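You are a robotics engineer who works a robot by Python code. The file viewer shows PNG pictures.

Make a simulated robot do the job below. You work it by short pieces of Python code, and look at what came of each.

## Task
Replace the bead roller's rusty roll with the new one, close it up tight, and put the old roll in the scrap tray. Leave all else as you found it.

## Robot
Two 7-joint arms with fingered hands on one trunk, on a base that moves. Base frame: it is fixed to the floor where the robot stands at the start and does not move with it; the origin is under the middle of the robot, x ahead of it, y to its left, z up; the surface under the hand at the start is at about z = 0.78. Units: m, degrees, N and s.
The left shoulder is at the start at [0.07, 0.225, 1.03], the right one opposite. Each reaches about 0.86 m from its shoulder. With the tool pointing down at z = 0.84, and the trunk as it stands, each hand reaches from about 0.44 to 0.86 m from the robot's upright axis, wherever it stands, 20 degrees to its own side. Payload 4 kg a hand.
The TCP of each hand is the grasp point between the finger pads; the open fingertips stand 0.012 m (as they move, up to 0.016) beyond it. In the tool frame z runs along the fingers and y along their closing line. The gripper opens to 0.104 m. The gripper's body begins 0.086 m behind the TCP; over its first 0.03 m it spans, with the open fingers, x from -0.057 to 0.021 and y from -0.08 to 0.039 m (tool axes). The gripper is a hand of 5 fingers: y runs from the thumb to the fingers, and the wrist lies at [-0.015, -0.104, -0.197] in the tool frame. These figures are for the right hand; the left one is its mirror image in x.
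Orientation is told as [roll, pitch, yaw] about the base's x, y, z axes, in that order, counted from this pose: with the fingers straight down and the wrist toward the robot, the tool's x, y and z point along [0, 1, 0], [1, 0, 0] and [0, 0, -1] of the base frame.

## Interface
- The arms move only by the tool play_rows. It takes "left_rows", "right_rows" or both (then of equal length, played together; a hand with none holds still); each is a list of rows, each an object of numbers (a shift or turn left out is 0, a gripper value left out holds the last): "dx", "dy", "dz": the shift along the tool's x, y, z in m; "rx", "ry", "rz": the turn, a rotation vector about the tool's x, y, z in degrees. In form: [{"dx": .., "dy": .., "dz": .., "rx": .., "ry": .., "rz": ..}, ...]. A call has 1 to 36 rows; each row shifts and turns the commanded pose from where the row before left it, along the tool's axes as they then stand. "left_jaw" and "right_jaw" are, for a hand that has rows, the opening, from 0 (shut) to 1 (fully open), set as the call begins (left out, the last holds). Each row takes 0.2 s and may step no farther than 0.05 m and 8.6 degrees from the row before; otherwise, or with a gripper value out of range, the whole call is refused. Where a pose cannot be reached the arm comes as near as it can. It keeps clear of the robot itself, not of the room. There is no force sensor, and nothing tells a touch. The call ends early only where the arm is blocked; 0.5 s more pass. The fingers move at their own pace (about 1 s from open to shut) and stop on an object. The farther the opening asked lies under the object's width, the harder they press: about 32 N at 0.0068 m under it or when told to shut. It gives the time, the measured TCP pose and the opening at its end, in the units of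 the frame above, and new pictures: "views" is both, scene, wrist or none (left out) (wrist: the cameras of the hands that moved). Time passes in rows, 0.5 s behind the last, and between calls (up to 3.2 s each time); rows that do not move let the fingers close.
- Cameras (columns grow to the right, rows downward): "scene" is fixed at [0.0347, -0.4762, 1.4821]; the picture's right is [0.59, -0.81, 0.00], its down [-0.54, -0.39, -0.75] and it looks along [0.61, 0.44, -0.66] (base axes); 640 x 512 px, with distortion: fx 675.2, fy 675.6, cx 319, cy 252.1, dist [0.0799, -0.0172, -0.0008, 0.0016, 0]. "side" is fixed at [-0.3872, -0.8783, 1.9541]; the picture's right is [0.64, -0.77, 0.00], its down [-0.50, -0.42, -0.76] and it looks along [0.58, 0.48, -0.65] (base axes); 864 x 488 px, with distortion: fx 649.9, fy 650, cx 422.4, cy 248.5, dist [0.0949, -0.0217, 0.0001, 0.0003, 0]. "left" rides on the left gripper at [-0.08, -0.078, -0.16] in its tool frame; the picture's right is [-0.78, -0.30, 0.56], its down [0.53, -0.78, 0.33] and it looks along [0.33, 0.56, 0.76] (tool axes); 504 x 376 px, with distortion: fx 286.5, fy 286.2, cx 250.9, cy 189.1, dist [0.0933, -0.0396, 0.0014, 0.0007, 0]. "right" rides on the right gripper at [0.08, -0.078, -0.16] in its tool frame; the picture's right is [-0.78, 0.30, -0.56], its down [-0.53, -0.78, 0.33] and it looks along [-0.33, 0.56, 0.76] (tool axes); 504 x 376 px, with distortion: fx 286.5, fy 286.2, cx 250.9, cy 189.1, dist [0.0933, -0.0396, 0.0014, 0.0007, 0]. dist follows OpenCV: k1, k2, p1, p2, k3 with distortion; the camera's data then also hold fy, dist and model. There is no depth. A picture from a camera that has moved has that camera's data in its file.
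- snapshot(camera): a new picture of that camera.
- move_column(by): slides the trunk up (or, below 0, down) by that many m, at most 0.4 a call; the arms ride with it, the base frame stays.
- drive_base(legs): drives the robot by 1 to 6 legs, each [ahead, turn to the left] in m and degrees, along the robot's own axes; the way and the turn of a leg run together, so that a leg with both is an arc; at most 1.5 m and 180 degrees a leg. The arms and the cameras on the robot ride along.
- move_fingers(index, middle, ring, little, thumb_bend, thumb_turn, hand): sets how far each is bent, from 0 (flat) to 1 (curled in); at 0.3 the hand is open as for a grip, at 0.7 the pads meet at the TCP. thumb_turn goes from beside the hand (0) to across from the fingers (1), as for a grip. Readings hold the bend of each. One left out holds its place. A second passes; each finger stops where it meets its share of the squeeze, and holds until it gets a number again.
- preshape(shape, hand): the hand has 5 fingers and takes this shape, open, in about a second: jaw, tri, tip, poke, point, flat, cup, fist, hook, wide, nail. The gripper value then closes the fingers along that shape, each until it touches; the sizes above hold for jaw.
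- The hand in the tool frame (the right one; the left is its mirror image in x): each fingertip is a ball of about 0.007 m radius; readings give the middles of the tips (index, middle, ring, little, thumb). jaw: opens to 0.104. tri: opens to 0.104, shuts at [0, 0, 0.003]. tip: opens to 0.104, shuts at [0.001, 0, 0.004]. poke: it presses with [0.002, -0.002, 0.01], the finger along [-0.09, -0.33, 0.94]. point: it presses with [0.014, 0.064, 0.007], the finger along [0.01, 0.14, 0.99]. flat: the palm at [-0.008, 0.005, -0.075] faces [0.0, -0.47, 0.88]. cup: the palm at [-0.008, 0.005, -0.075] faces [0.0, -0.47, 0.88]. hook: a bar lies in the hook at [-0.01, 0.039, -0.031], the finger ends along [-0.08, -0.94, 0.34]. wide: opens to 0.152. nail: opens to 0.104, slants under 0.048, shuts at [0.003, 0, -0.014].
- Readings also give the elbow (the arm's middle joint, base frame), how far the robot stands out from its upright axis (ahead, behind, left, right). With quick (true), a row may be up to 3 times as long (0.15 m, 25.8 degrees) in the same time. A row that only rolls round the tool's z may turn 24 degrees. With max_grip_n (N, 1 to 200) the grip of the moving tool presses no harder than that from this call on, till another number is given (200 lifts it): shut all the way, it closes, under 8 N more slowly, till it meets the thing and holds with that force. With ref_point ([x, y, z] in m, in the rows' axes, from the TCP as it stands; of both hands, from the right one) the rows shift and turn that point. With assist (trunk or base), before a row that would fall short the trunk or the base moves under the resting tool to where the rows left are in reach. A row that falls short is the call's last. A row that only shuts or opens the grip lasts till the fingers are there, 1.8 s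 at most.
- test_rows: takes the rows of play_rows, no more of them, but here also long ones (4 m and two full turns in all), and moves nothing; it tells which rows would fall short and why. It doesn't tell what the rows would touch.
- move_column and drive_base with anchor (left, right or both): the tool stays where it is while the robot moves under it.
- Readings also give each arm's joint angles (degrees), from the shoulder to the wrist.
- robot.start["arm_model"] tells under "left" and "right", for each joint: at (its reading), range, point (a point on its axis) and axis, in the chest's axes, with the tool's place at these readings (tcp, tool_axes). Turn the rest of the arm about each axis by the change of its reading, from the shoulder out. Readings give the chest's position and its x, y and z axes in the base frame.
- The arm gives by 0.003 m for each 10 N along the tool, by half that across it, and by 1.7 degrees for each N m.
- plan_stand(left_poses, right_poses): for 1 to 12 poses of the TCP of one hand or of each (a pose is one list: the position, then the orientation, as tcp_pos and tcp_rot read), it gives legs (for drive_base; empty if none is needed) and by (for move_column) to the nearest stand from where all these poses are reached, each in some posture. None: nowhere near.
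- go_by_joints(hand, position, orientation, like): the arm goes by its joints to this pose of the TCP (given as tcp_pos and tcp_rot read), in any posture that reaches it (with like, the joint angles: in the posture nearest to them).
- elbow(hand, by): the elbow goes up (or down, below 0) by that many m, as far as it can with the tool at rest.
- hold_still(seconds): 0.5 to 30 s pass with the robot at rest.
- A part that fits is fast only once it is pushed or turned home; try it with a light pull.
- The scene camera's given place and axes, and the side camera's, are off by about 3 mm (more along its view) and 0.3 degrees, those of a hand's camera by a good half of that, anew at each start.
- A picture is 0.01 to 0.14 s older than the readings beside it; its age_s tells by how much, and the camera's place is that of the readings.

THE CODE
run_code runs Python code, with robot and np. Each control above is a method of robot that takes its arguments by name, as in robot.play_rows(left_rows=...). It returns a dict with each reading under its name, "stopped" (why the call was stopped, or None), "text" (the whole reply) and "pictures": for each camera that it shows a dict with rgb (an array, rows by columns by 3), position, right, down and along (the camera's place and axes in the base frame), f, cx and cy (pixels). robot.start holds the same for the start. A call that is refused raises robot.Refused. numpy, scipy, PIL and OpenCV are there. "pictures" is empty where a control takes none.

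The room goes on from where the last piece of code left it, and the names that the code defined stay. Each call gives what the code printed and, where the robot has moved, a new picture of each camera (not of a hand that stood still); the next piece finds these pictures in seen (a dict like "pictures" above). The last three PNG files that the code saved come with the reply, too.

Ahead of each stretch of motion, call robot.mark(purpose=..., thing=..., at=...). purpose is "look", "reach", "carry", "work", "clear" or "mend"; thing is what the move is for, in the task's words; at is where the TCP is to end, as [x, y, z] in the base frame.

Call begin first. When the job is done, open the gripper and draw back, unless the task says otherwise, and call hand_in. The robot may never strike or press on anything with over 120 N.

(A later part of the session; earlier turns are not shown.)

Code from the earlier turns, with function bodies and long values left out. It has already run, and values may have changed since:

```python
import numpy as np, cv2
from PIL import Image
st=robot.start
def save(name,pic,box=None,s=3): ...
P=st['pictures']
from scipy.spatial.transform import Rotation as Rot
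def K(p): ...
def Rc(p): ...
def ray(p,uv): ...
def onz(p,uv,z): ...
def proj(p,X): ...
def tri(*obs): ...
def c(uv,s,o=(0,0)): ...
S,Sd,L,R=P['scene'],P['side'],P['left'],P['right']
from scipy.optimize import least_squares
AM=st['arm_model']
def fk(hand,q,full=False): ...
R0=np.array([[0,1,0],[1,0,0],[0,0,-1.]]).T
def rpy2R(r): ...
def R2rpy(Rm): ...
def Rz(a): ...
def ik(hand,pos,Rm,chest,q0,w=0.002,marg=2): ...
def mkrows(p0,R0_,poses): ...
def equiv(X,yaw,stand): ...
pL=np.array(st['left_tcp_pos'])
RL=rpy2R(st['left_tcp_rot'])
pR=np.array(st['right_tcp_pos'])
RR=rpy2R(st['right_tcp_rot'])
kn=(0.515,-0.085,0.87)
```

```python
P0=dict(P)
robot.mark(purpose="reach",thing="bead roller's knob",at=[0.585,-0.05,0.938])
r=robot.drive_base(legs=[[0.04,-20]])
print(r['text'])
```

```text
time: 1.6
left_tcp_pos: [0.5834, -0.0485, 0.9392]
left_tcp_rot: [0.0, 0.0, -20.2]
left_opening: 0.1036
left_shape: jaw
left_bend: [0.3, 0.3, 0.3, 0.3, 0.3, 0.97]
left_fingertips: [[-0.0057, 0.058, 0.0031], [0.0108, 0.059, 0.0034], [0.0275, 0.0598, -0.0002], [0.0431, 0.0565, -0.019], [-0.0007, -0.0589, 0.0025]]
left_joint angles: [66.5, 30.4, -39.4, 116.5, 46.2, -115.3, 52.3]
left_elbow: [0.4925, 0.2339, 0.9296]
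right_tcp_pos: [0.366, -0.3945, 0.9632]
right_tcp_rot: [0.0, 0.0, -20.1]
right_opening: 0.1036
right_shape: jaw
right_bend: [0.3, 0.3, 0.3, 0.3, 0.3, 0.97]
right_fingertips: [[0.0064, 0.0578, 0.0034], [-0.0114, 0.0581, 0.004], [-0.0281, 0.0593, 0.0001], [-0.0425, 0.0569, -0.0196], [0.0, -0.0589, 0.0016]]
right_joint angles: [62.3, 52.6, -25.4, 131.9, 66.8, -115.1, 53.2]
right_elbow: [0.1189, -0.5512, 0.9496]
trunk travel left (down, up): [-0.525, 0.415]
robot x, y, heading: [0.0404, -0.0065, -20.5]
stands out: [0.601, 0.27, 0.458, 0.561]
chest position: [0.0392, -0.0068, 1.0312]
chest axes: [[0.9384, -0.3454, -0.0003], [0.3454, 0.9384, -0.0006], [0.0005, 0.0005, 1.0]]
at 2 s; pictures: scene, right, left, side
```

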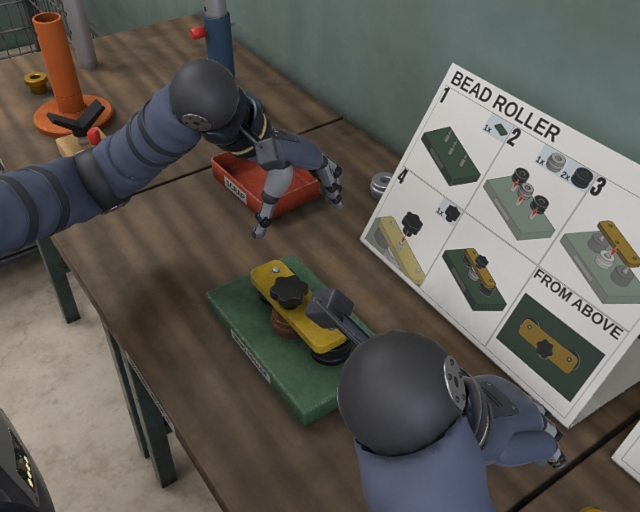

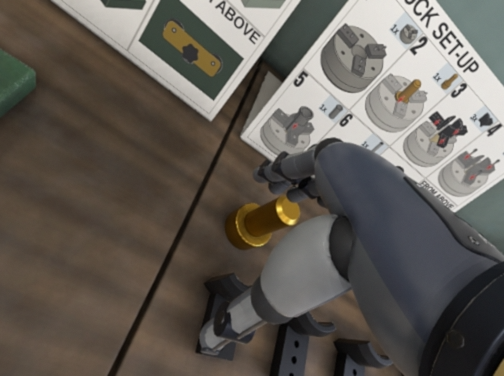

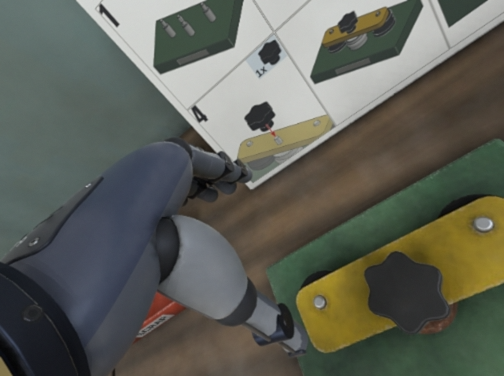

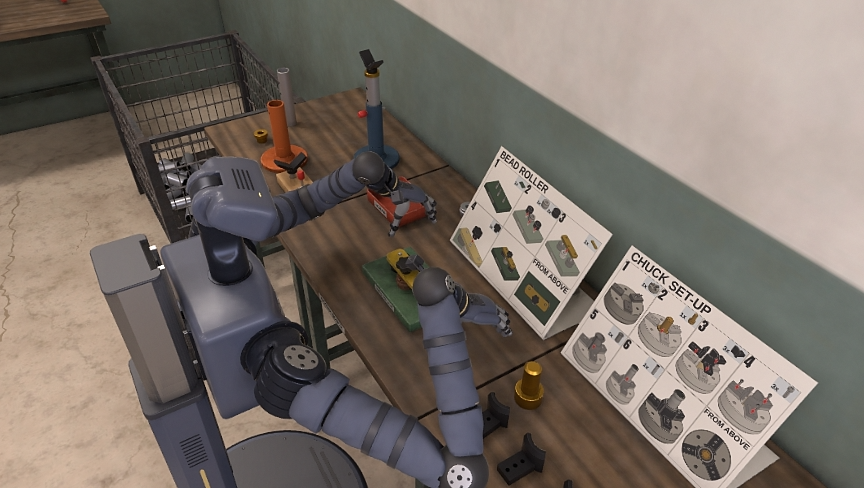

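```python
P1=dict(seen); r1=r
for k,v in P1.items(): print(k,v['position'],v['right'],v['down'],v['along'])
def zoom(name,pic,box,s=6,gam=0.7,pts=None,grid=10):
    a=pic['rgb'].astype(float)/255
    a=(a**gam*255).astype(np.uint8)
    im=Image.fromarray(a).crop(box); im=im.resize((im.width*s,im.height*s),Image.BICUBIC)
    a=np.array(im)
    if grid:
        for x in range((box[0]//grid+1)*grid,box[2],grid):
            X=int((x-box[0]+.5)*s); cv2.line(a,(X,0),(X,8),(255,255,255),1)
            if x%(2*grid)==0: cv2.putText(a,str(x),(X-12,20),0,0.4,(255,255,0),1)
        for y in range((box[1]//grid+1)*grid,box[3],grid):
            Y=int((y-box[1]+.5)*s); cv2.line(a,(0,Y),(8,Y),(255,255,255),1)
            if y%(2*grid)==0: cv2.putText(a,str(y),(10,Y+4),0,0.4,(255,255,0),1)
    if pts is not None:
        for col,pp in pts:
            for u in np.atleast_2d(pp):
                cv2.circle(a,(int(round((u[0]-box[0]+.5)*s-.5)),int(round((u[1]-box[1]+.5)*s-.5))),1 if len(np.atleast_2d(pp))>12 else 3,col,-1)
    Image.fromarray(a).save(name)
zoom('a.png',P1['left'],(260,130,504,376),6)
zoom('b.png',P1['scene'],(230,240,370,380),10)
zoom('c.png',P0['right'],(0,0,200,210),7)
```

```text
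scene [ 0.0347 -0.4762  1.4821] [ 0.5866 -0.8099  0.    ] [-0.5376 -0.3894 -0.7479] [ 0.6057  0.4387 -0.6638]
right [ 0.3201 -0.2927  1.1225] [ 0.0097 -0.8308  0.5566] [-0.9139 -0.2332 -0.3322] [ 0.4058 -0.5054 -0.7615]
left [ 0.4821 -0.0973  1.0993] [-0.5463 -0.6251 -0.5575] [-0.5429  0.7711 -0.3325] [ 0.6377  0.1211 -0.7607]
side [-0.3872 -0.8783  1.9541] [ 0.6387 -0.7695  0.    ] [-0.501  -0.4158 -0.759 ] [ 0.584   0.4848 -0.6511]
at 2 s; pictures: a.png, b.png, c.png
```

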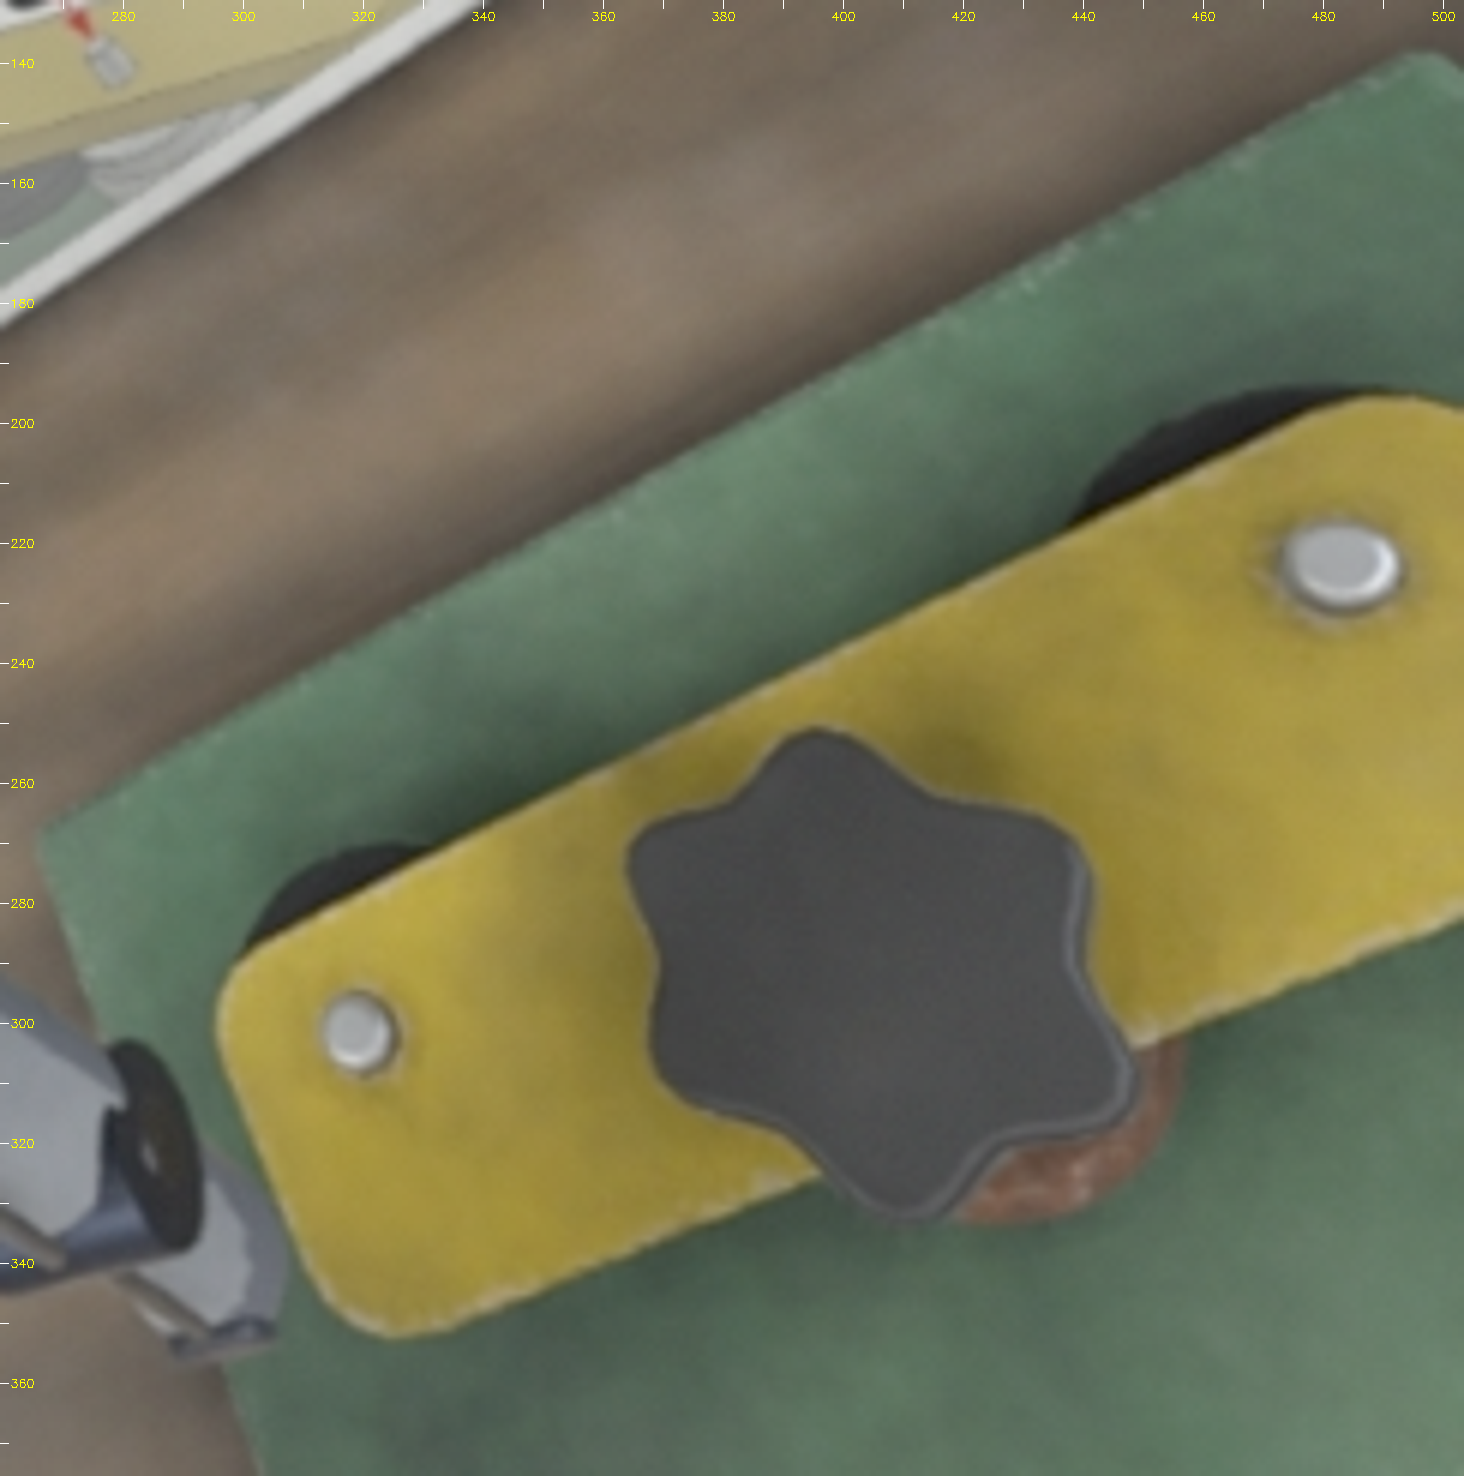

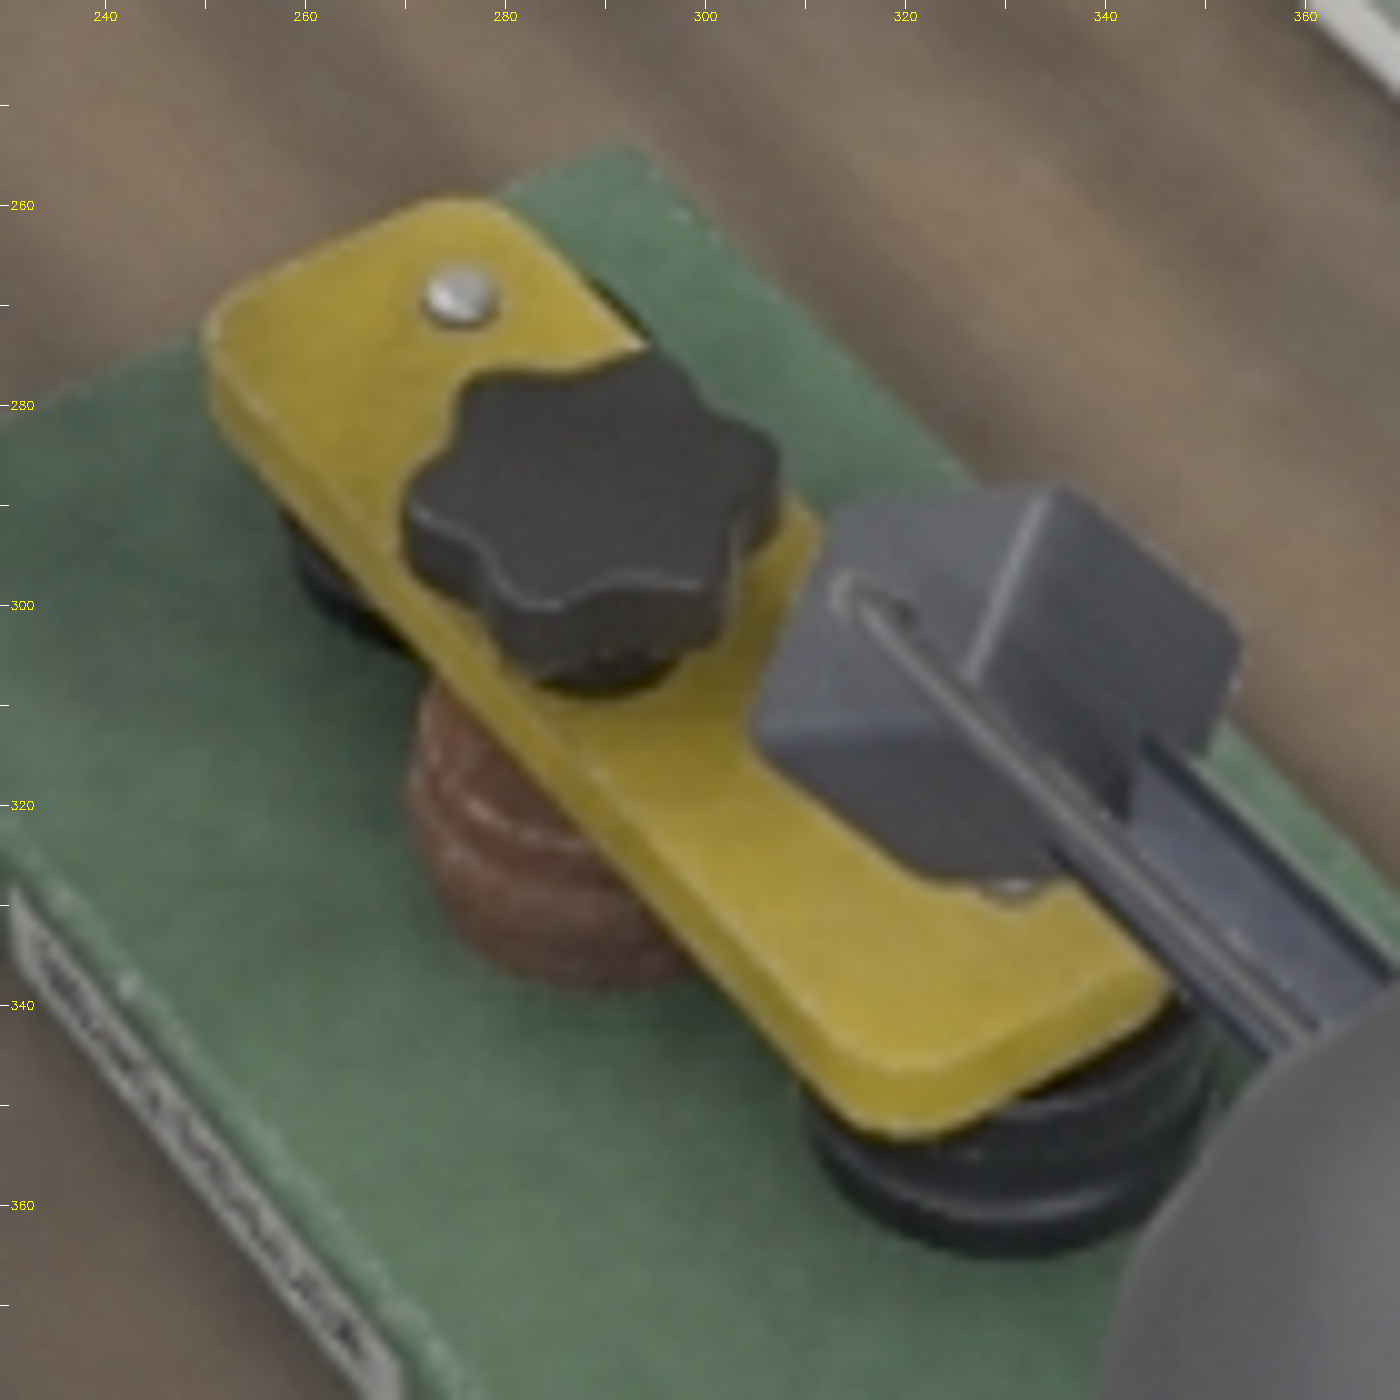

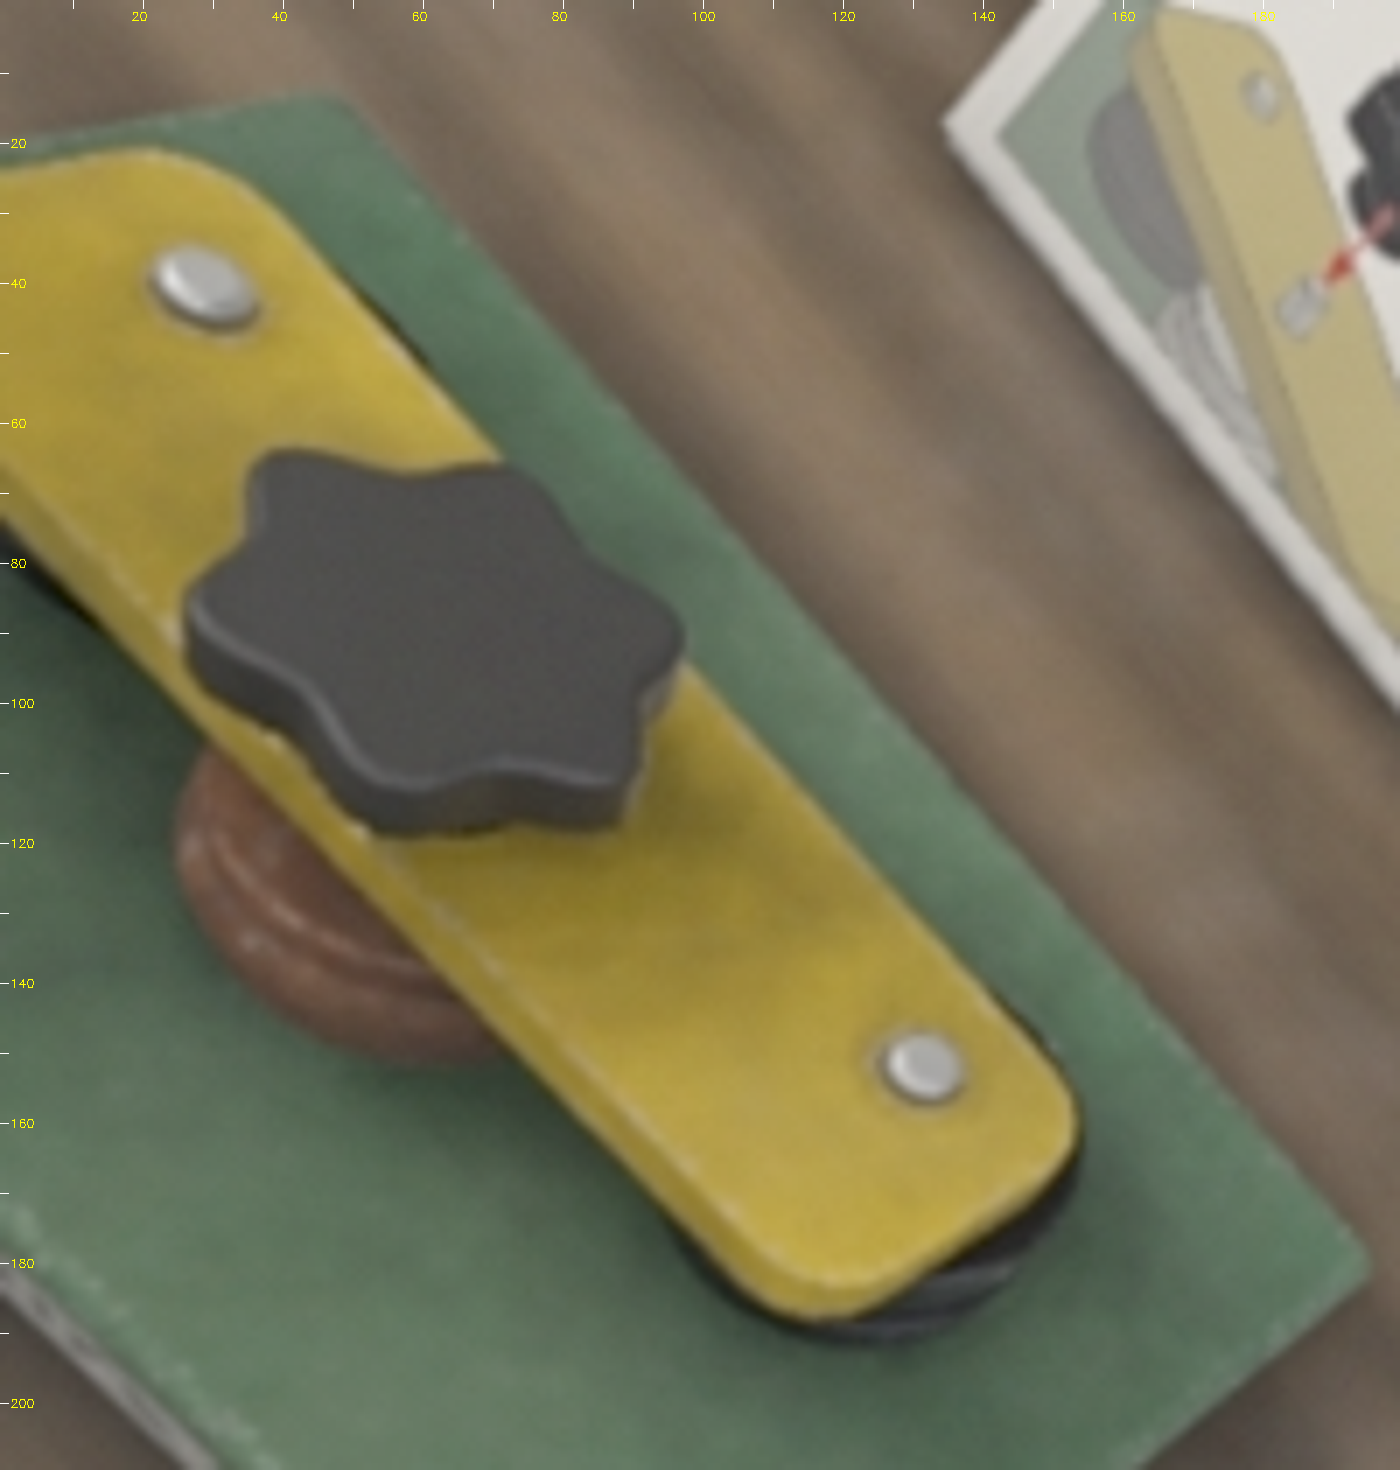

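```python
zoom('a.png',P1['left'],(60,0,460,200),4,gam=1)
zoom('b.png',P0['right'],(120,0,504,230),4,gam=1)
zoom('c.png',P1['right'],(0,0,330,160),5,gam=1)
```

```text
at 2 s; pictures: a.png, b.png, c.png
```

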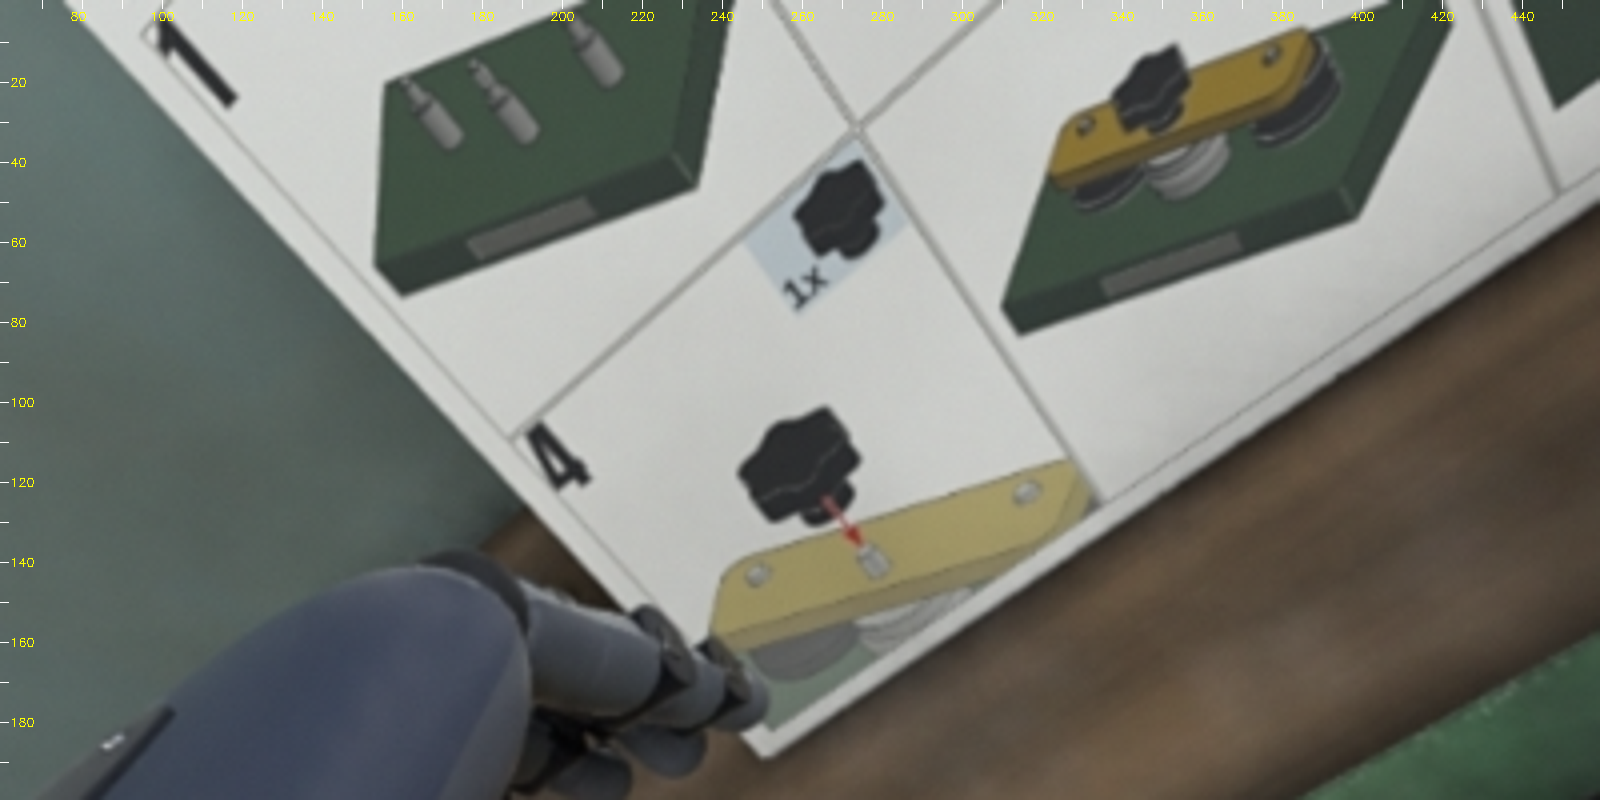

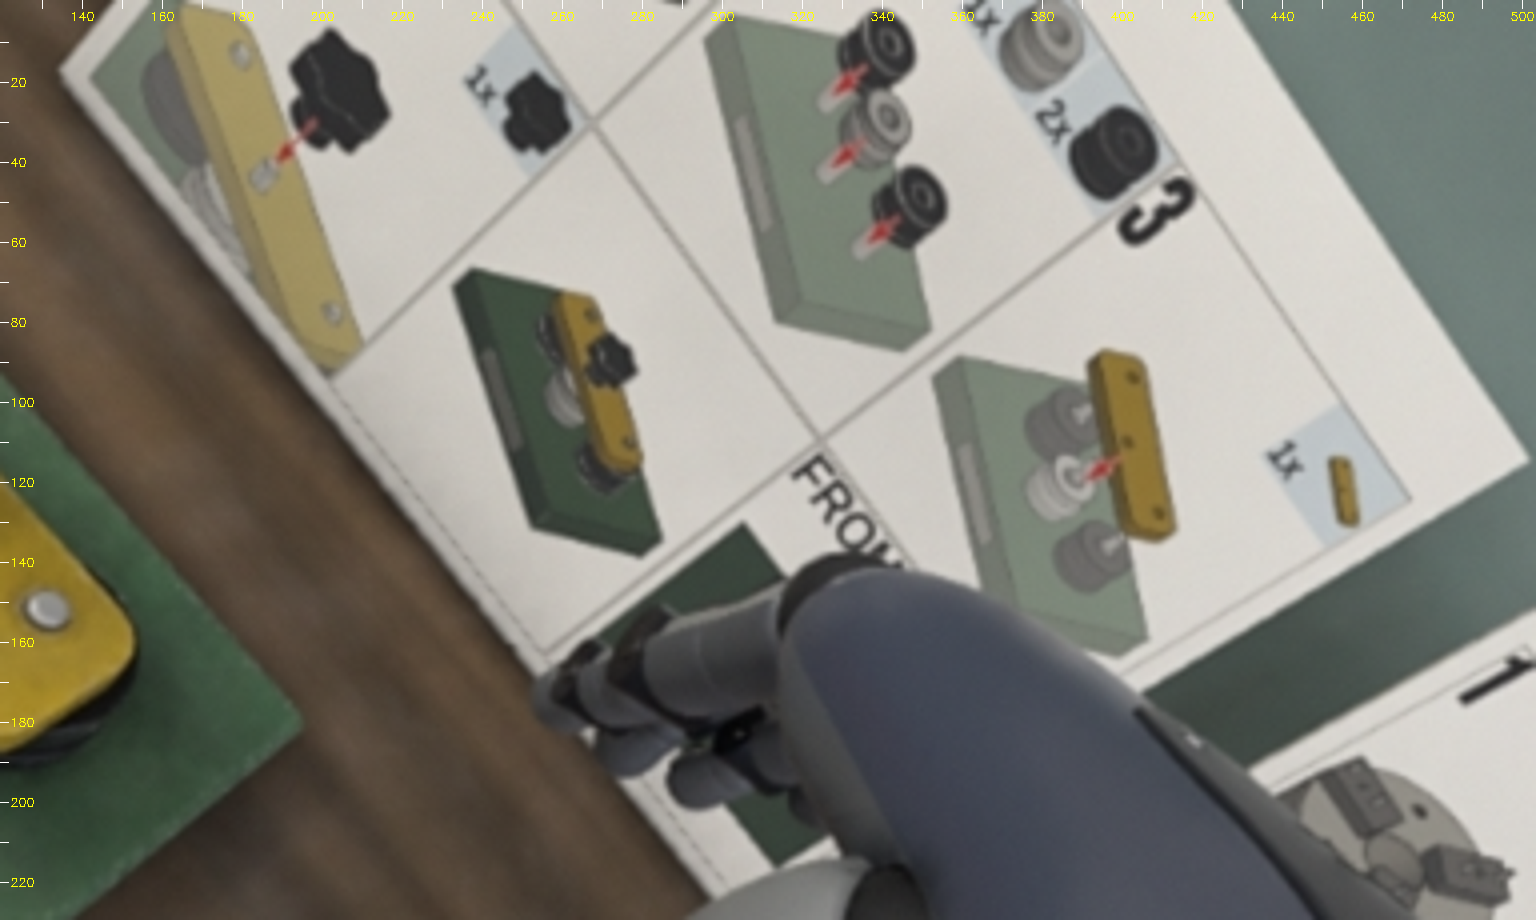

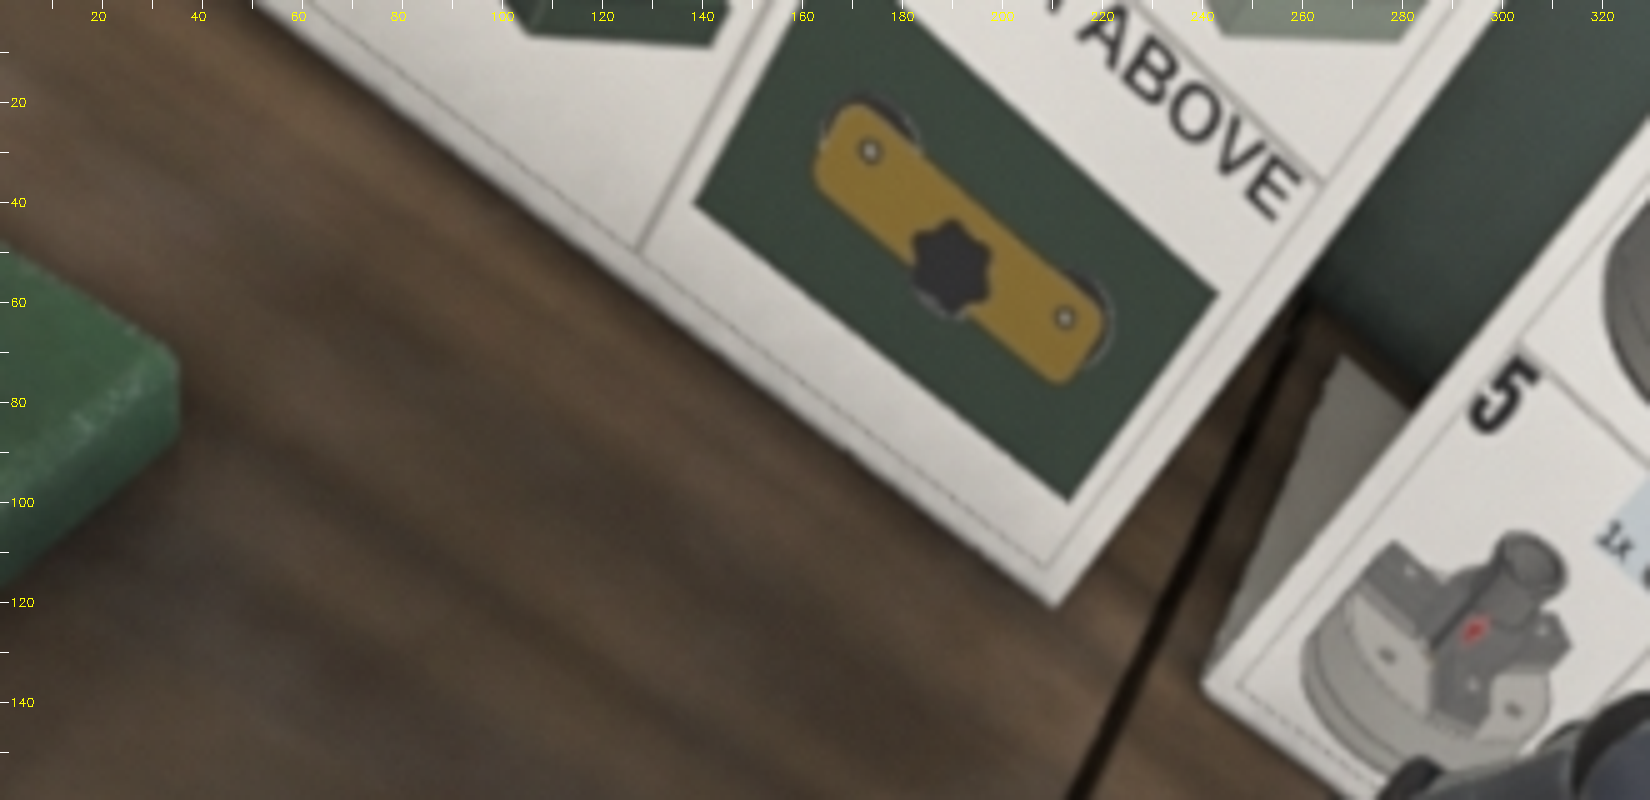

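```python
zoom('a.png',P1['scene'],(340,50,640,440),4,gam=1)
zoom('b.png',P0['left'],(180,0,504,270),5,gam=0.8)
zoom('c.png',P1['scene'],(190,120,400,440),5,gam=0.8)
```

```text
at 2 s; pictures: a.png, b.png, c.png
```

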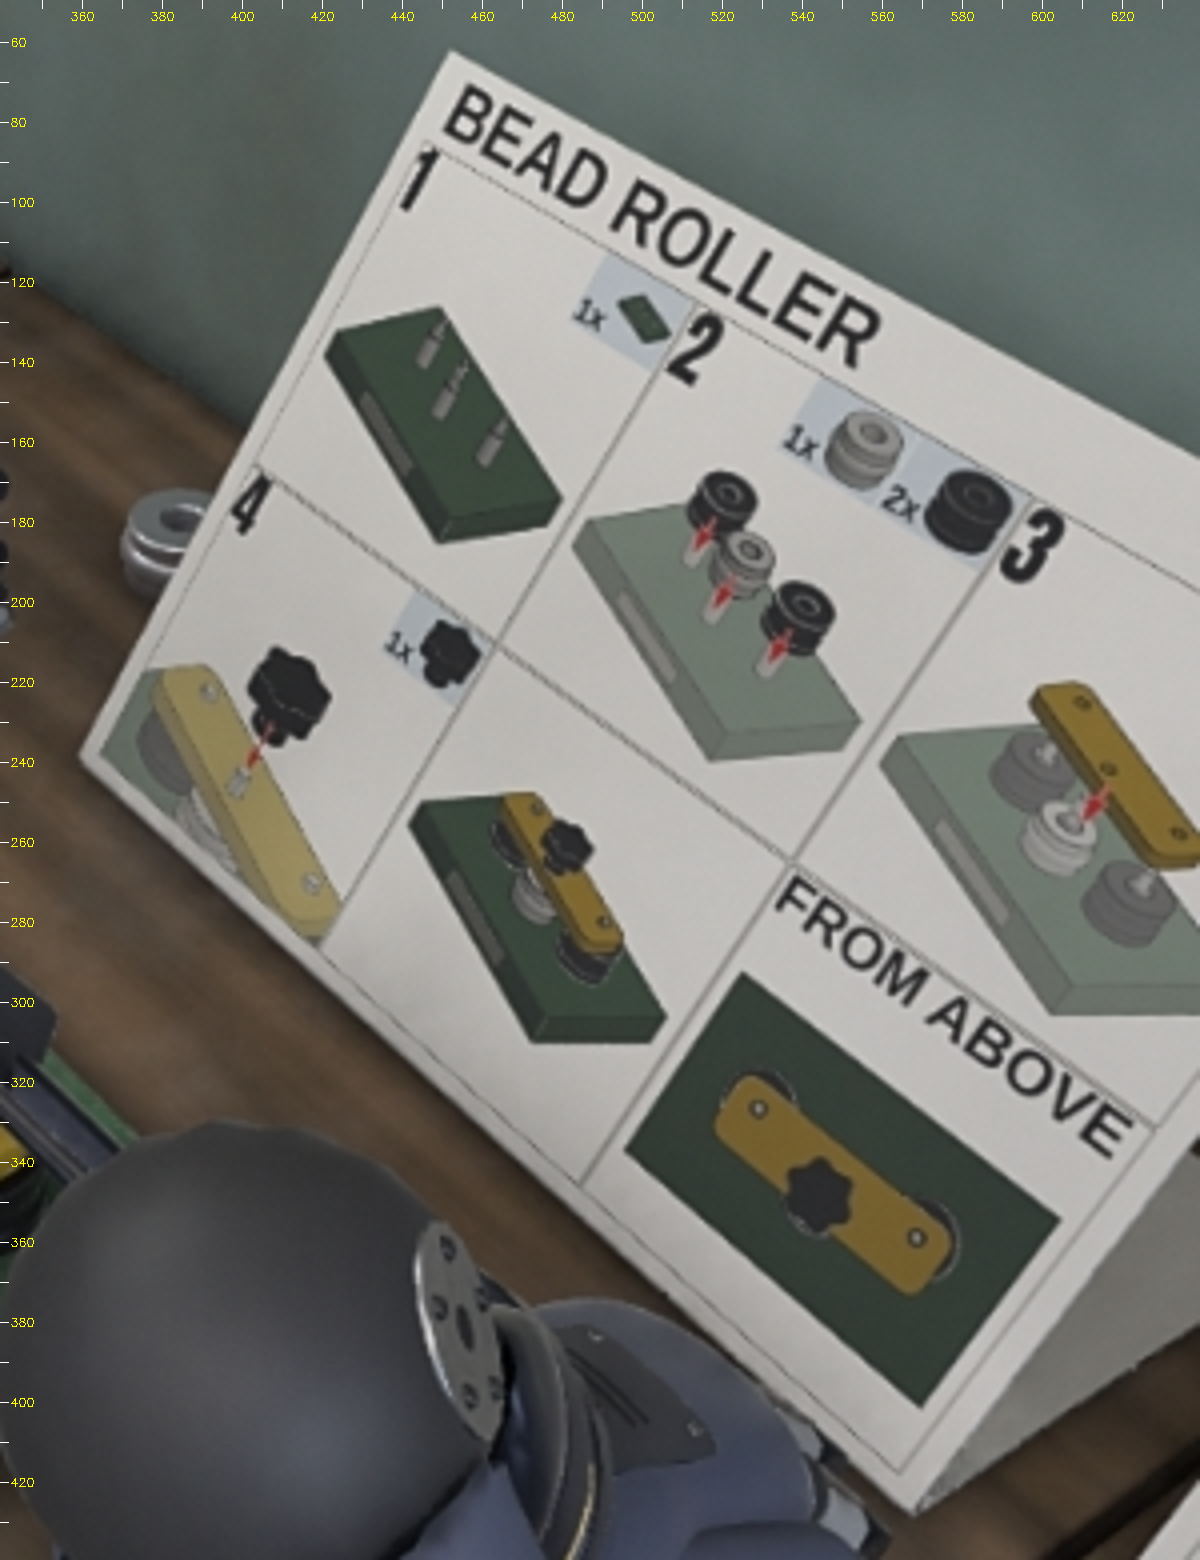

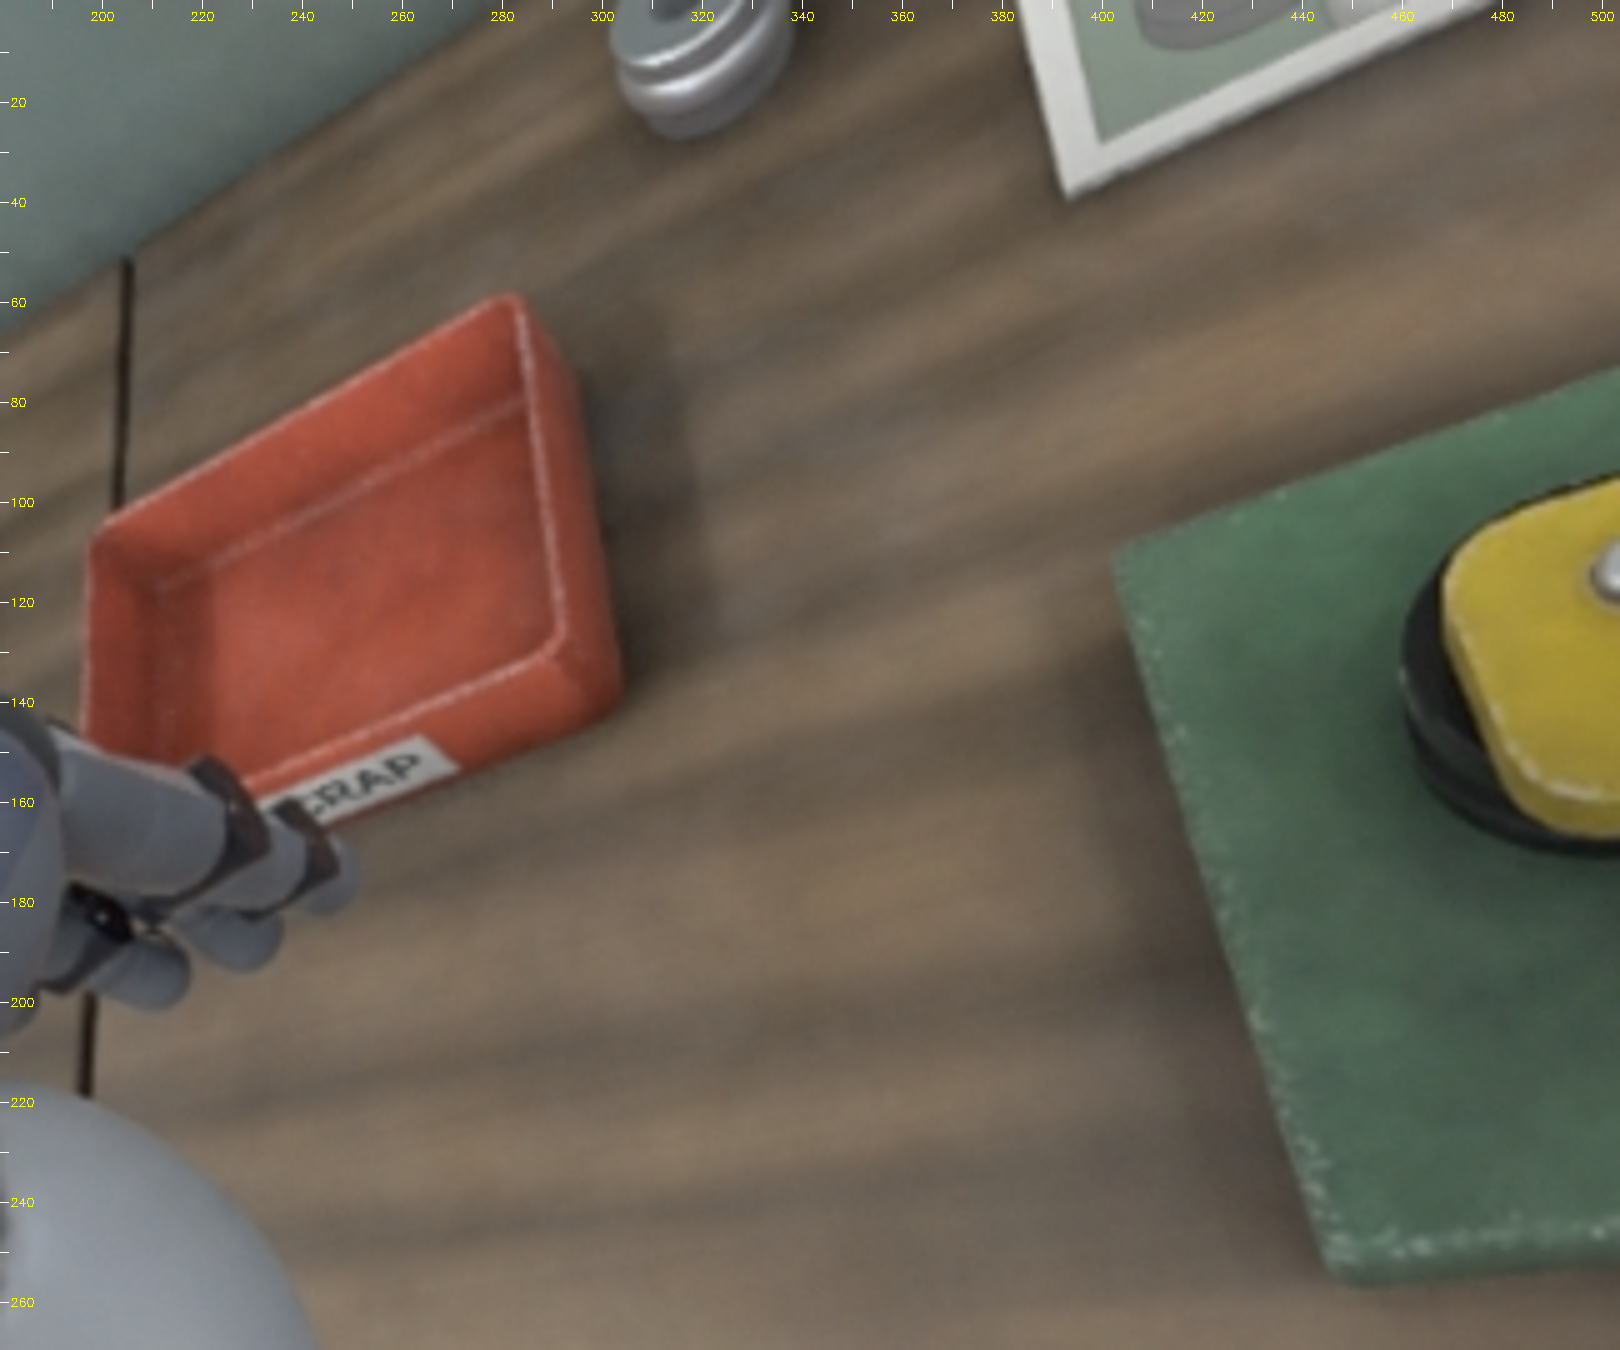

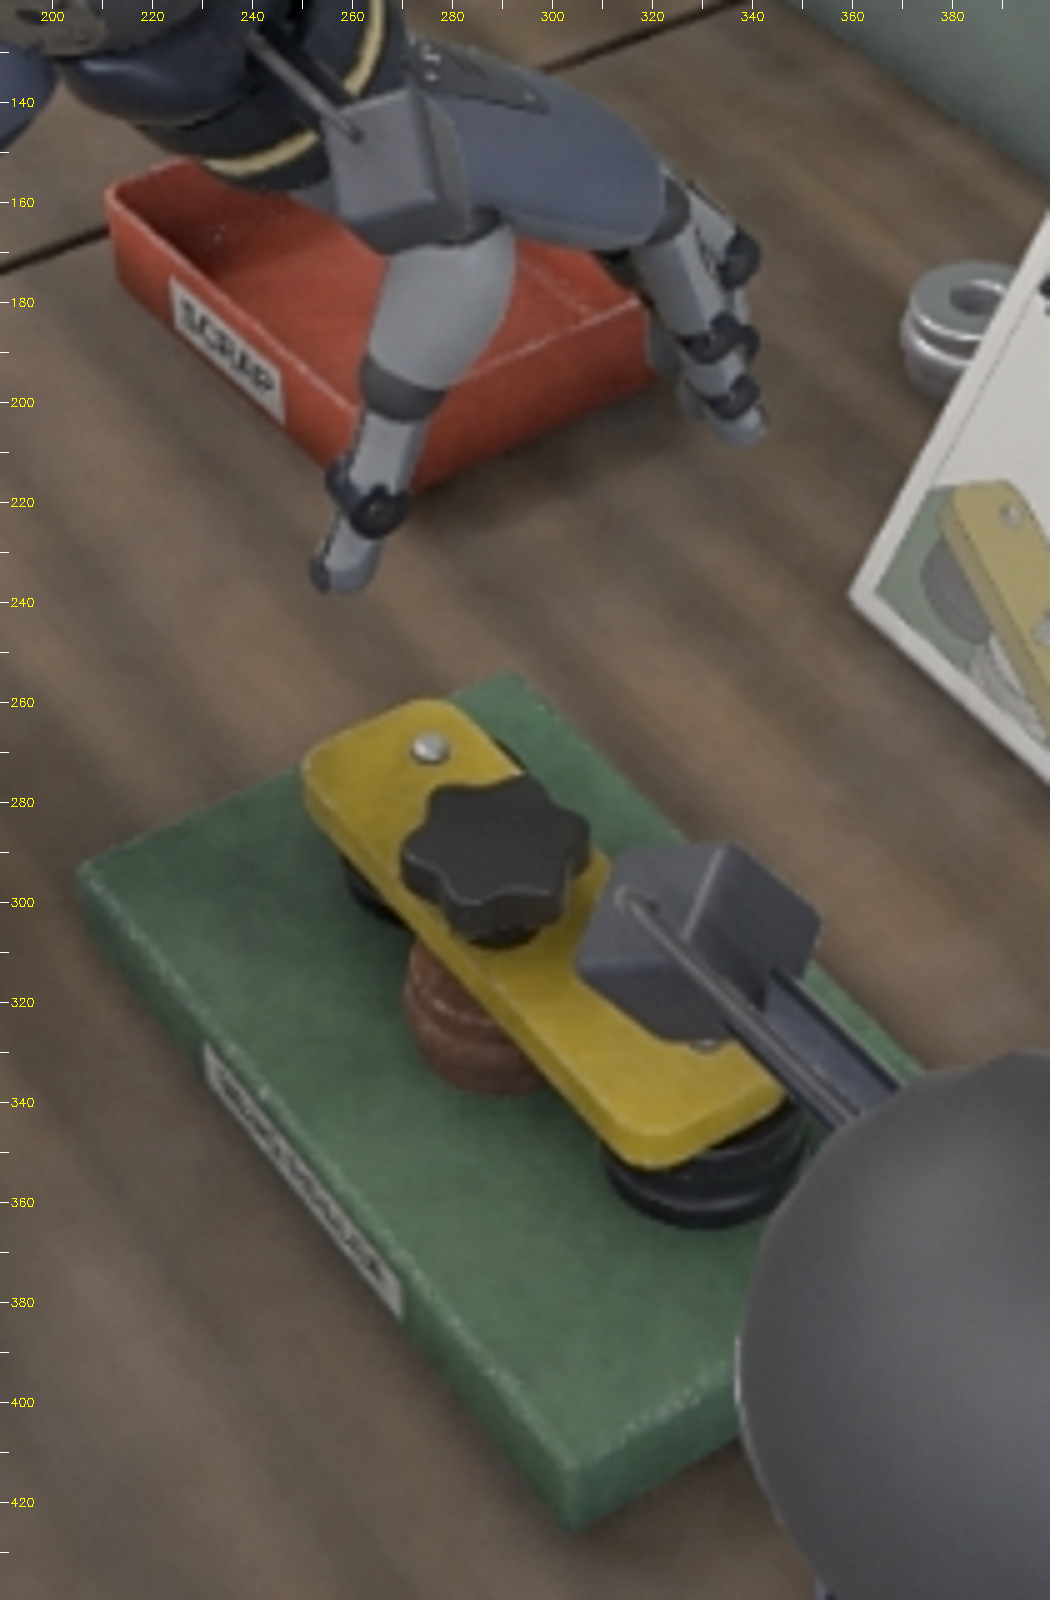

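```python
PICS={'S':('scene',P1['scene']),'L0':('left',P0['left']),'L1':('left',P1['left']),'R0':('right',P0['right']),'R1':('right',P1['right'])}
OBS=[]
def add(pic,s,o,sig=0.6,**kw):
    for k,uv in kw.items(): OBS.append((pic,k,c(uv,s,o),sig))
add('S',4,(340,50),sBL=(79,756),sBLi=(101,752),g1=(495,644),g2=(792,862),g3=(318,944),g4=(580,1185),g5=(257,463),sBR=(916,1515),fa1=(742,970),fa2=(624,1151),fa3=(922,1409),fa4=(1062,1219),fh1=(759,1108),fh2=(917,1238),
    b5a=(408,824),b5b=(531,1043),b5c=(651,1043),b1a=(324,355),b1b=(439,544),b1c=(337,330),b2a=(710,761),b2b=(862,720),b3a=(879,764),g6=(1032,495),h4a=(209,691),h4b=(312,882))
add('L1',4,(60,0),sBL=(765,760),sBLi=(771,732),g1=(858,128),g3=(1102,505),g4=(1560,195),g5=(510,439),fa2=(1556,110),b5a=(1020,336),b5b=(1357,219),b1a=(402,297),b1b=(698,188),b1c=(374,266),h4a=(758,574),h4b=(1026,493))
add('R0',4,(120,0),sBL=(58,70),sBLi=(90,77),g1=(590,125),g2=(822,440),g3=(332,375),g4=(545,653),fa1=(745,520),b5a=(452,286),b5b=(532,528),b5c=(642,559),b2a=(776,323),b2b=(932,329),b3a=(932,378),g6=(1180,163),h4a=(240,54),h4b=(332,313))
add('R1',5,(0,0),g4=(637,252),sBR=(1055,609),fa2=(693,203),fa3=(1070,503),fa4=(1219,293),fh1=(870,150),fh2=(1065,317),b5b=(528,35),b5c=(711,48))
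add('L0',5,(180,0),sBL=(1068,199),sBLi=(1101,149))
add('L0',5,(180,0),1.0,FL=(1112,556),NL=(1335,1252),lab1=(419,736),lab2=(459,768),gap=(128,257))
add('S',5,(190,120),1.0,FL=(513,673),NL=(80,872),lab1=(281,381),lab2=(286,425),gap=(738,2))
add('L1',6,(260,130),1.0,FL=(36,848),FR=(1428,50))
add('R0',7,(0,0),1.0,FL=(335,90),FR=(1370,1258))
add('R1',5,(0,0),1.0,FR=(176,360))
add('L1',6,(260,130),0.5,pinL=(353,1030),pinR=(1337,560))
add('R0',7,(0,0),0.5,pinL=(198,280),pinR=(924,1064))
add('S',10,(230,240),0.5,pinL=(459,293))
def adj(p,e):
    q=dict(p);Rm=Rc(p);Rn=Rm@Rot.from_rotvec(np.radians(e[3:6])).as_matrix()
    q['position']=np.array(p['position'])+Rm@e[:3]*1e-3
    q['right'],q['down'],q['along']=Rn.T; return q
MNT={}
def BA(verbose=True):
    global MNT,PN,PT
    names=sorted({o[1] for o in OBS if sum(x[1]==o[1] for x in OBS)>1})
    cams=['scene','left','right','side']; hp=[k for k,v in PICS.items() if v[0] in('left','right')]
    X0=np.array([tri(*[(PICS[o[0]][1],o[2]) for o in OBS if o[1]==n])[0] for n in names])
    byp={k:[o for o in OBS if o[0]==k and o[1] in names] for k in PICS}
    def unpack(x):
        m={cn:x[6*i:6*i+6] for i,cn in enumerate(cams)}; n={k:x[24+6*i:30+6*i] for i,k in enumerate(hp)}
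        return m,n,x[24+6*len(hp):].reshape(-1,3)*1e-3
    def f(x,det=False):
        m,n,X=unpack(x);res=[];D={}
        for k,(cn,p) in PICS.items():
            if not byp[k]: continue
            q=adj(p,m[cn]+n.get(k,0))
            uv=proj(q,X[[names.index(o[1]) for o in byp[k]]])
            e=uv-np.array([o[2] for o in byp[k]]);D[k]=e
            res.append((e/np.array([o[3] for o in byp[k]])[:,None]).ravel())
        if det: return D
        for cn in cams: res.append(m[cn]/(np.array([3,3,5,.3,.3,.3]) if cn in('scene','side') else np.array([1.7,1.7,2.5,.18,.18,.18])))
        for k in hp: res.append(n[k]/np.array([.7,.7,.7,.07,.07,.07]))
        return np.concatenate(res)
    x0=np.r_[np.zeros(24+6*len(hp)),X0.ravel()*1e3]
    s=least_squares(f,x0,loss='soft_l1',f_scale=2,diff_step=None)
    MNT,PN,X=unpack(s.x);PT=dict(zip(names,X))
    if verbose:
        for k,v in MNT.items():print(k,v.round(2))
        for k,v in PN.items():print(k,v.round(2))
        for k,e in f(s.x,True).items():print(k,'rms',np.sqrt((e**2).mean()).round(2),[(o[1],x.round(1)) for o,x in zip(byp[k],e) if np.abs(x).max()>1.2])
def cam(k): return adj(PICS[k][1],MNT[PICS[k][0]]+PN.get(k,0))
BA()
for n in ['pinL','pinR','FL','NL','FR','sBL','sBR','gap','lab2']:print(n,PT[n])
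```

```text
scene [ 2.37 -0.6   0.54  0.23  0.21  0.1 ]
left [ 0.06 -0.41  0.74  0.03  0.14 -0.18]
right [-0.86  0.44 -2.04 -0.01 -0.07  0.07]
side [-0. -0. -0.  0.  0. -0.]
L0 [-0.21 -0.06 -0.1   0.01  0.   -0.03]
L1 [ 0.22 -0.01  0.16 -0.    0.02  0.  ]
R0 [-0.05  0.17 -0.07 -0.01 -0.    0.01]
R1 [-0.09 -0.09 -0.07  0.01 -0.01  0.  ]
S rms 0.28 []
L0 rms 0.45 []
L1 rms 0.33 [('FL', array([-0.1, -1.7]))]
R0 rms 0.26 []
R1 rms 0.16 []
pinL [ 0.5556 -0.032   0.8513]
pinR [ 0.5134 -0.1542  0.8514]
FL [0.6356 0.0028 0.8037]
NL [0.4979 0.0498 0.8026]
FR [ 0.5542 -0.2321  0.8039]
sBL [ 0.7468 -0.0475  0.7815]
sBR [ 0.601  -0.4424  0.7778]
gap [1.0238 0.1861 0.7889]
lab2 [0.7071 0.1533 0.7861]
at 2 s; pictures: none, as the robot has not moved
```

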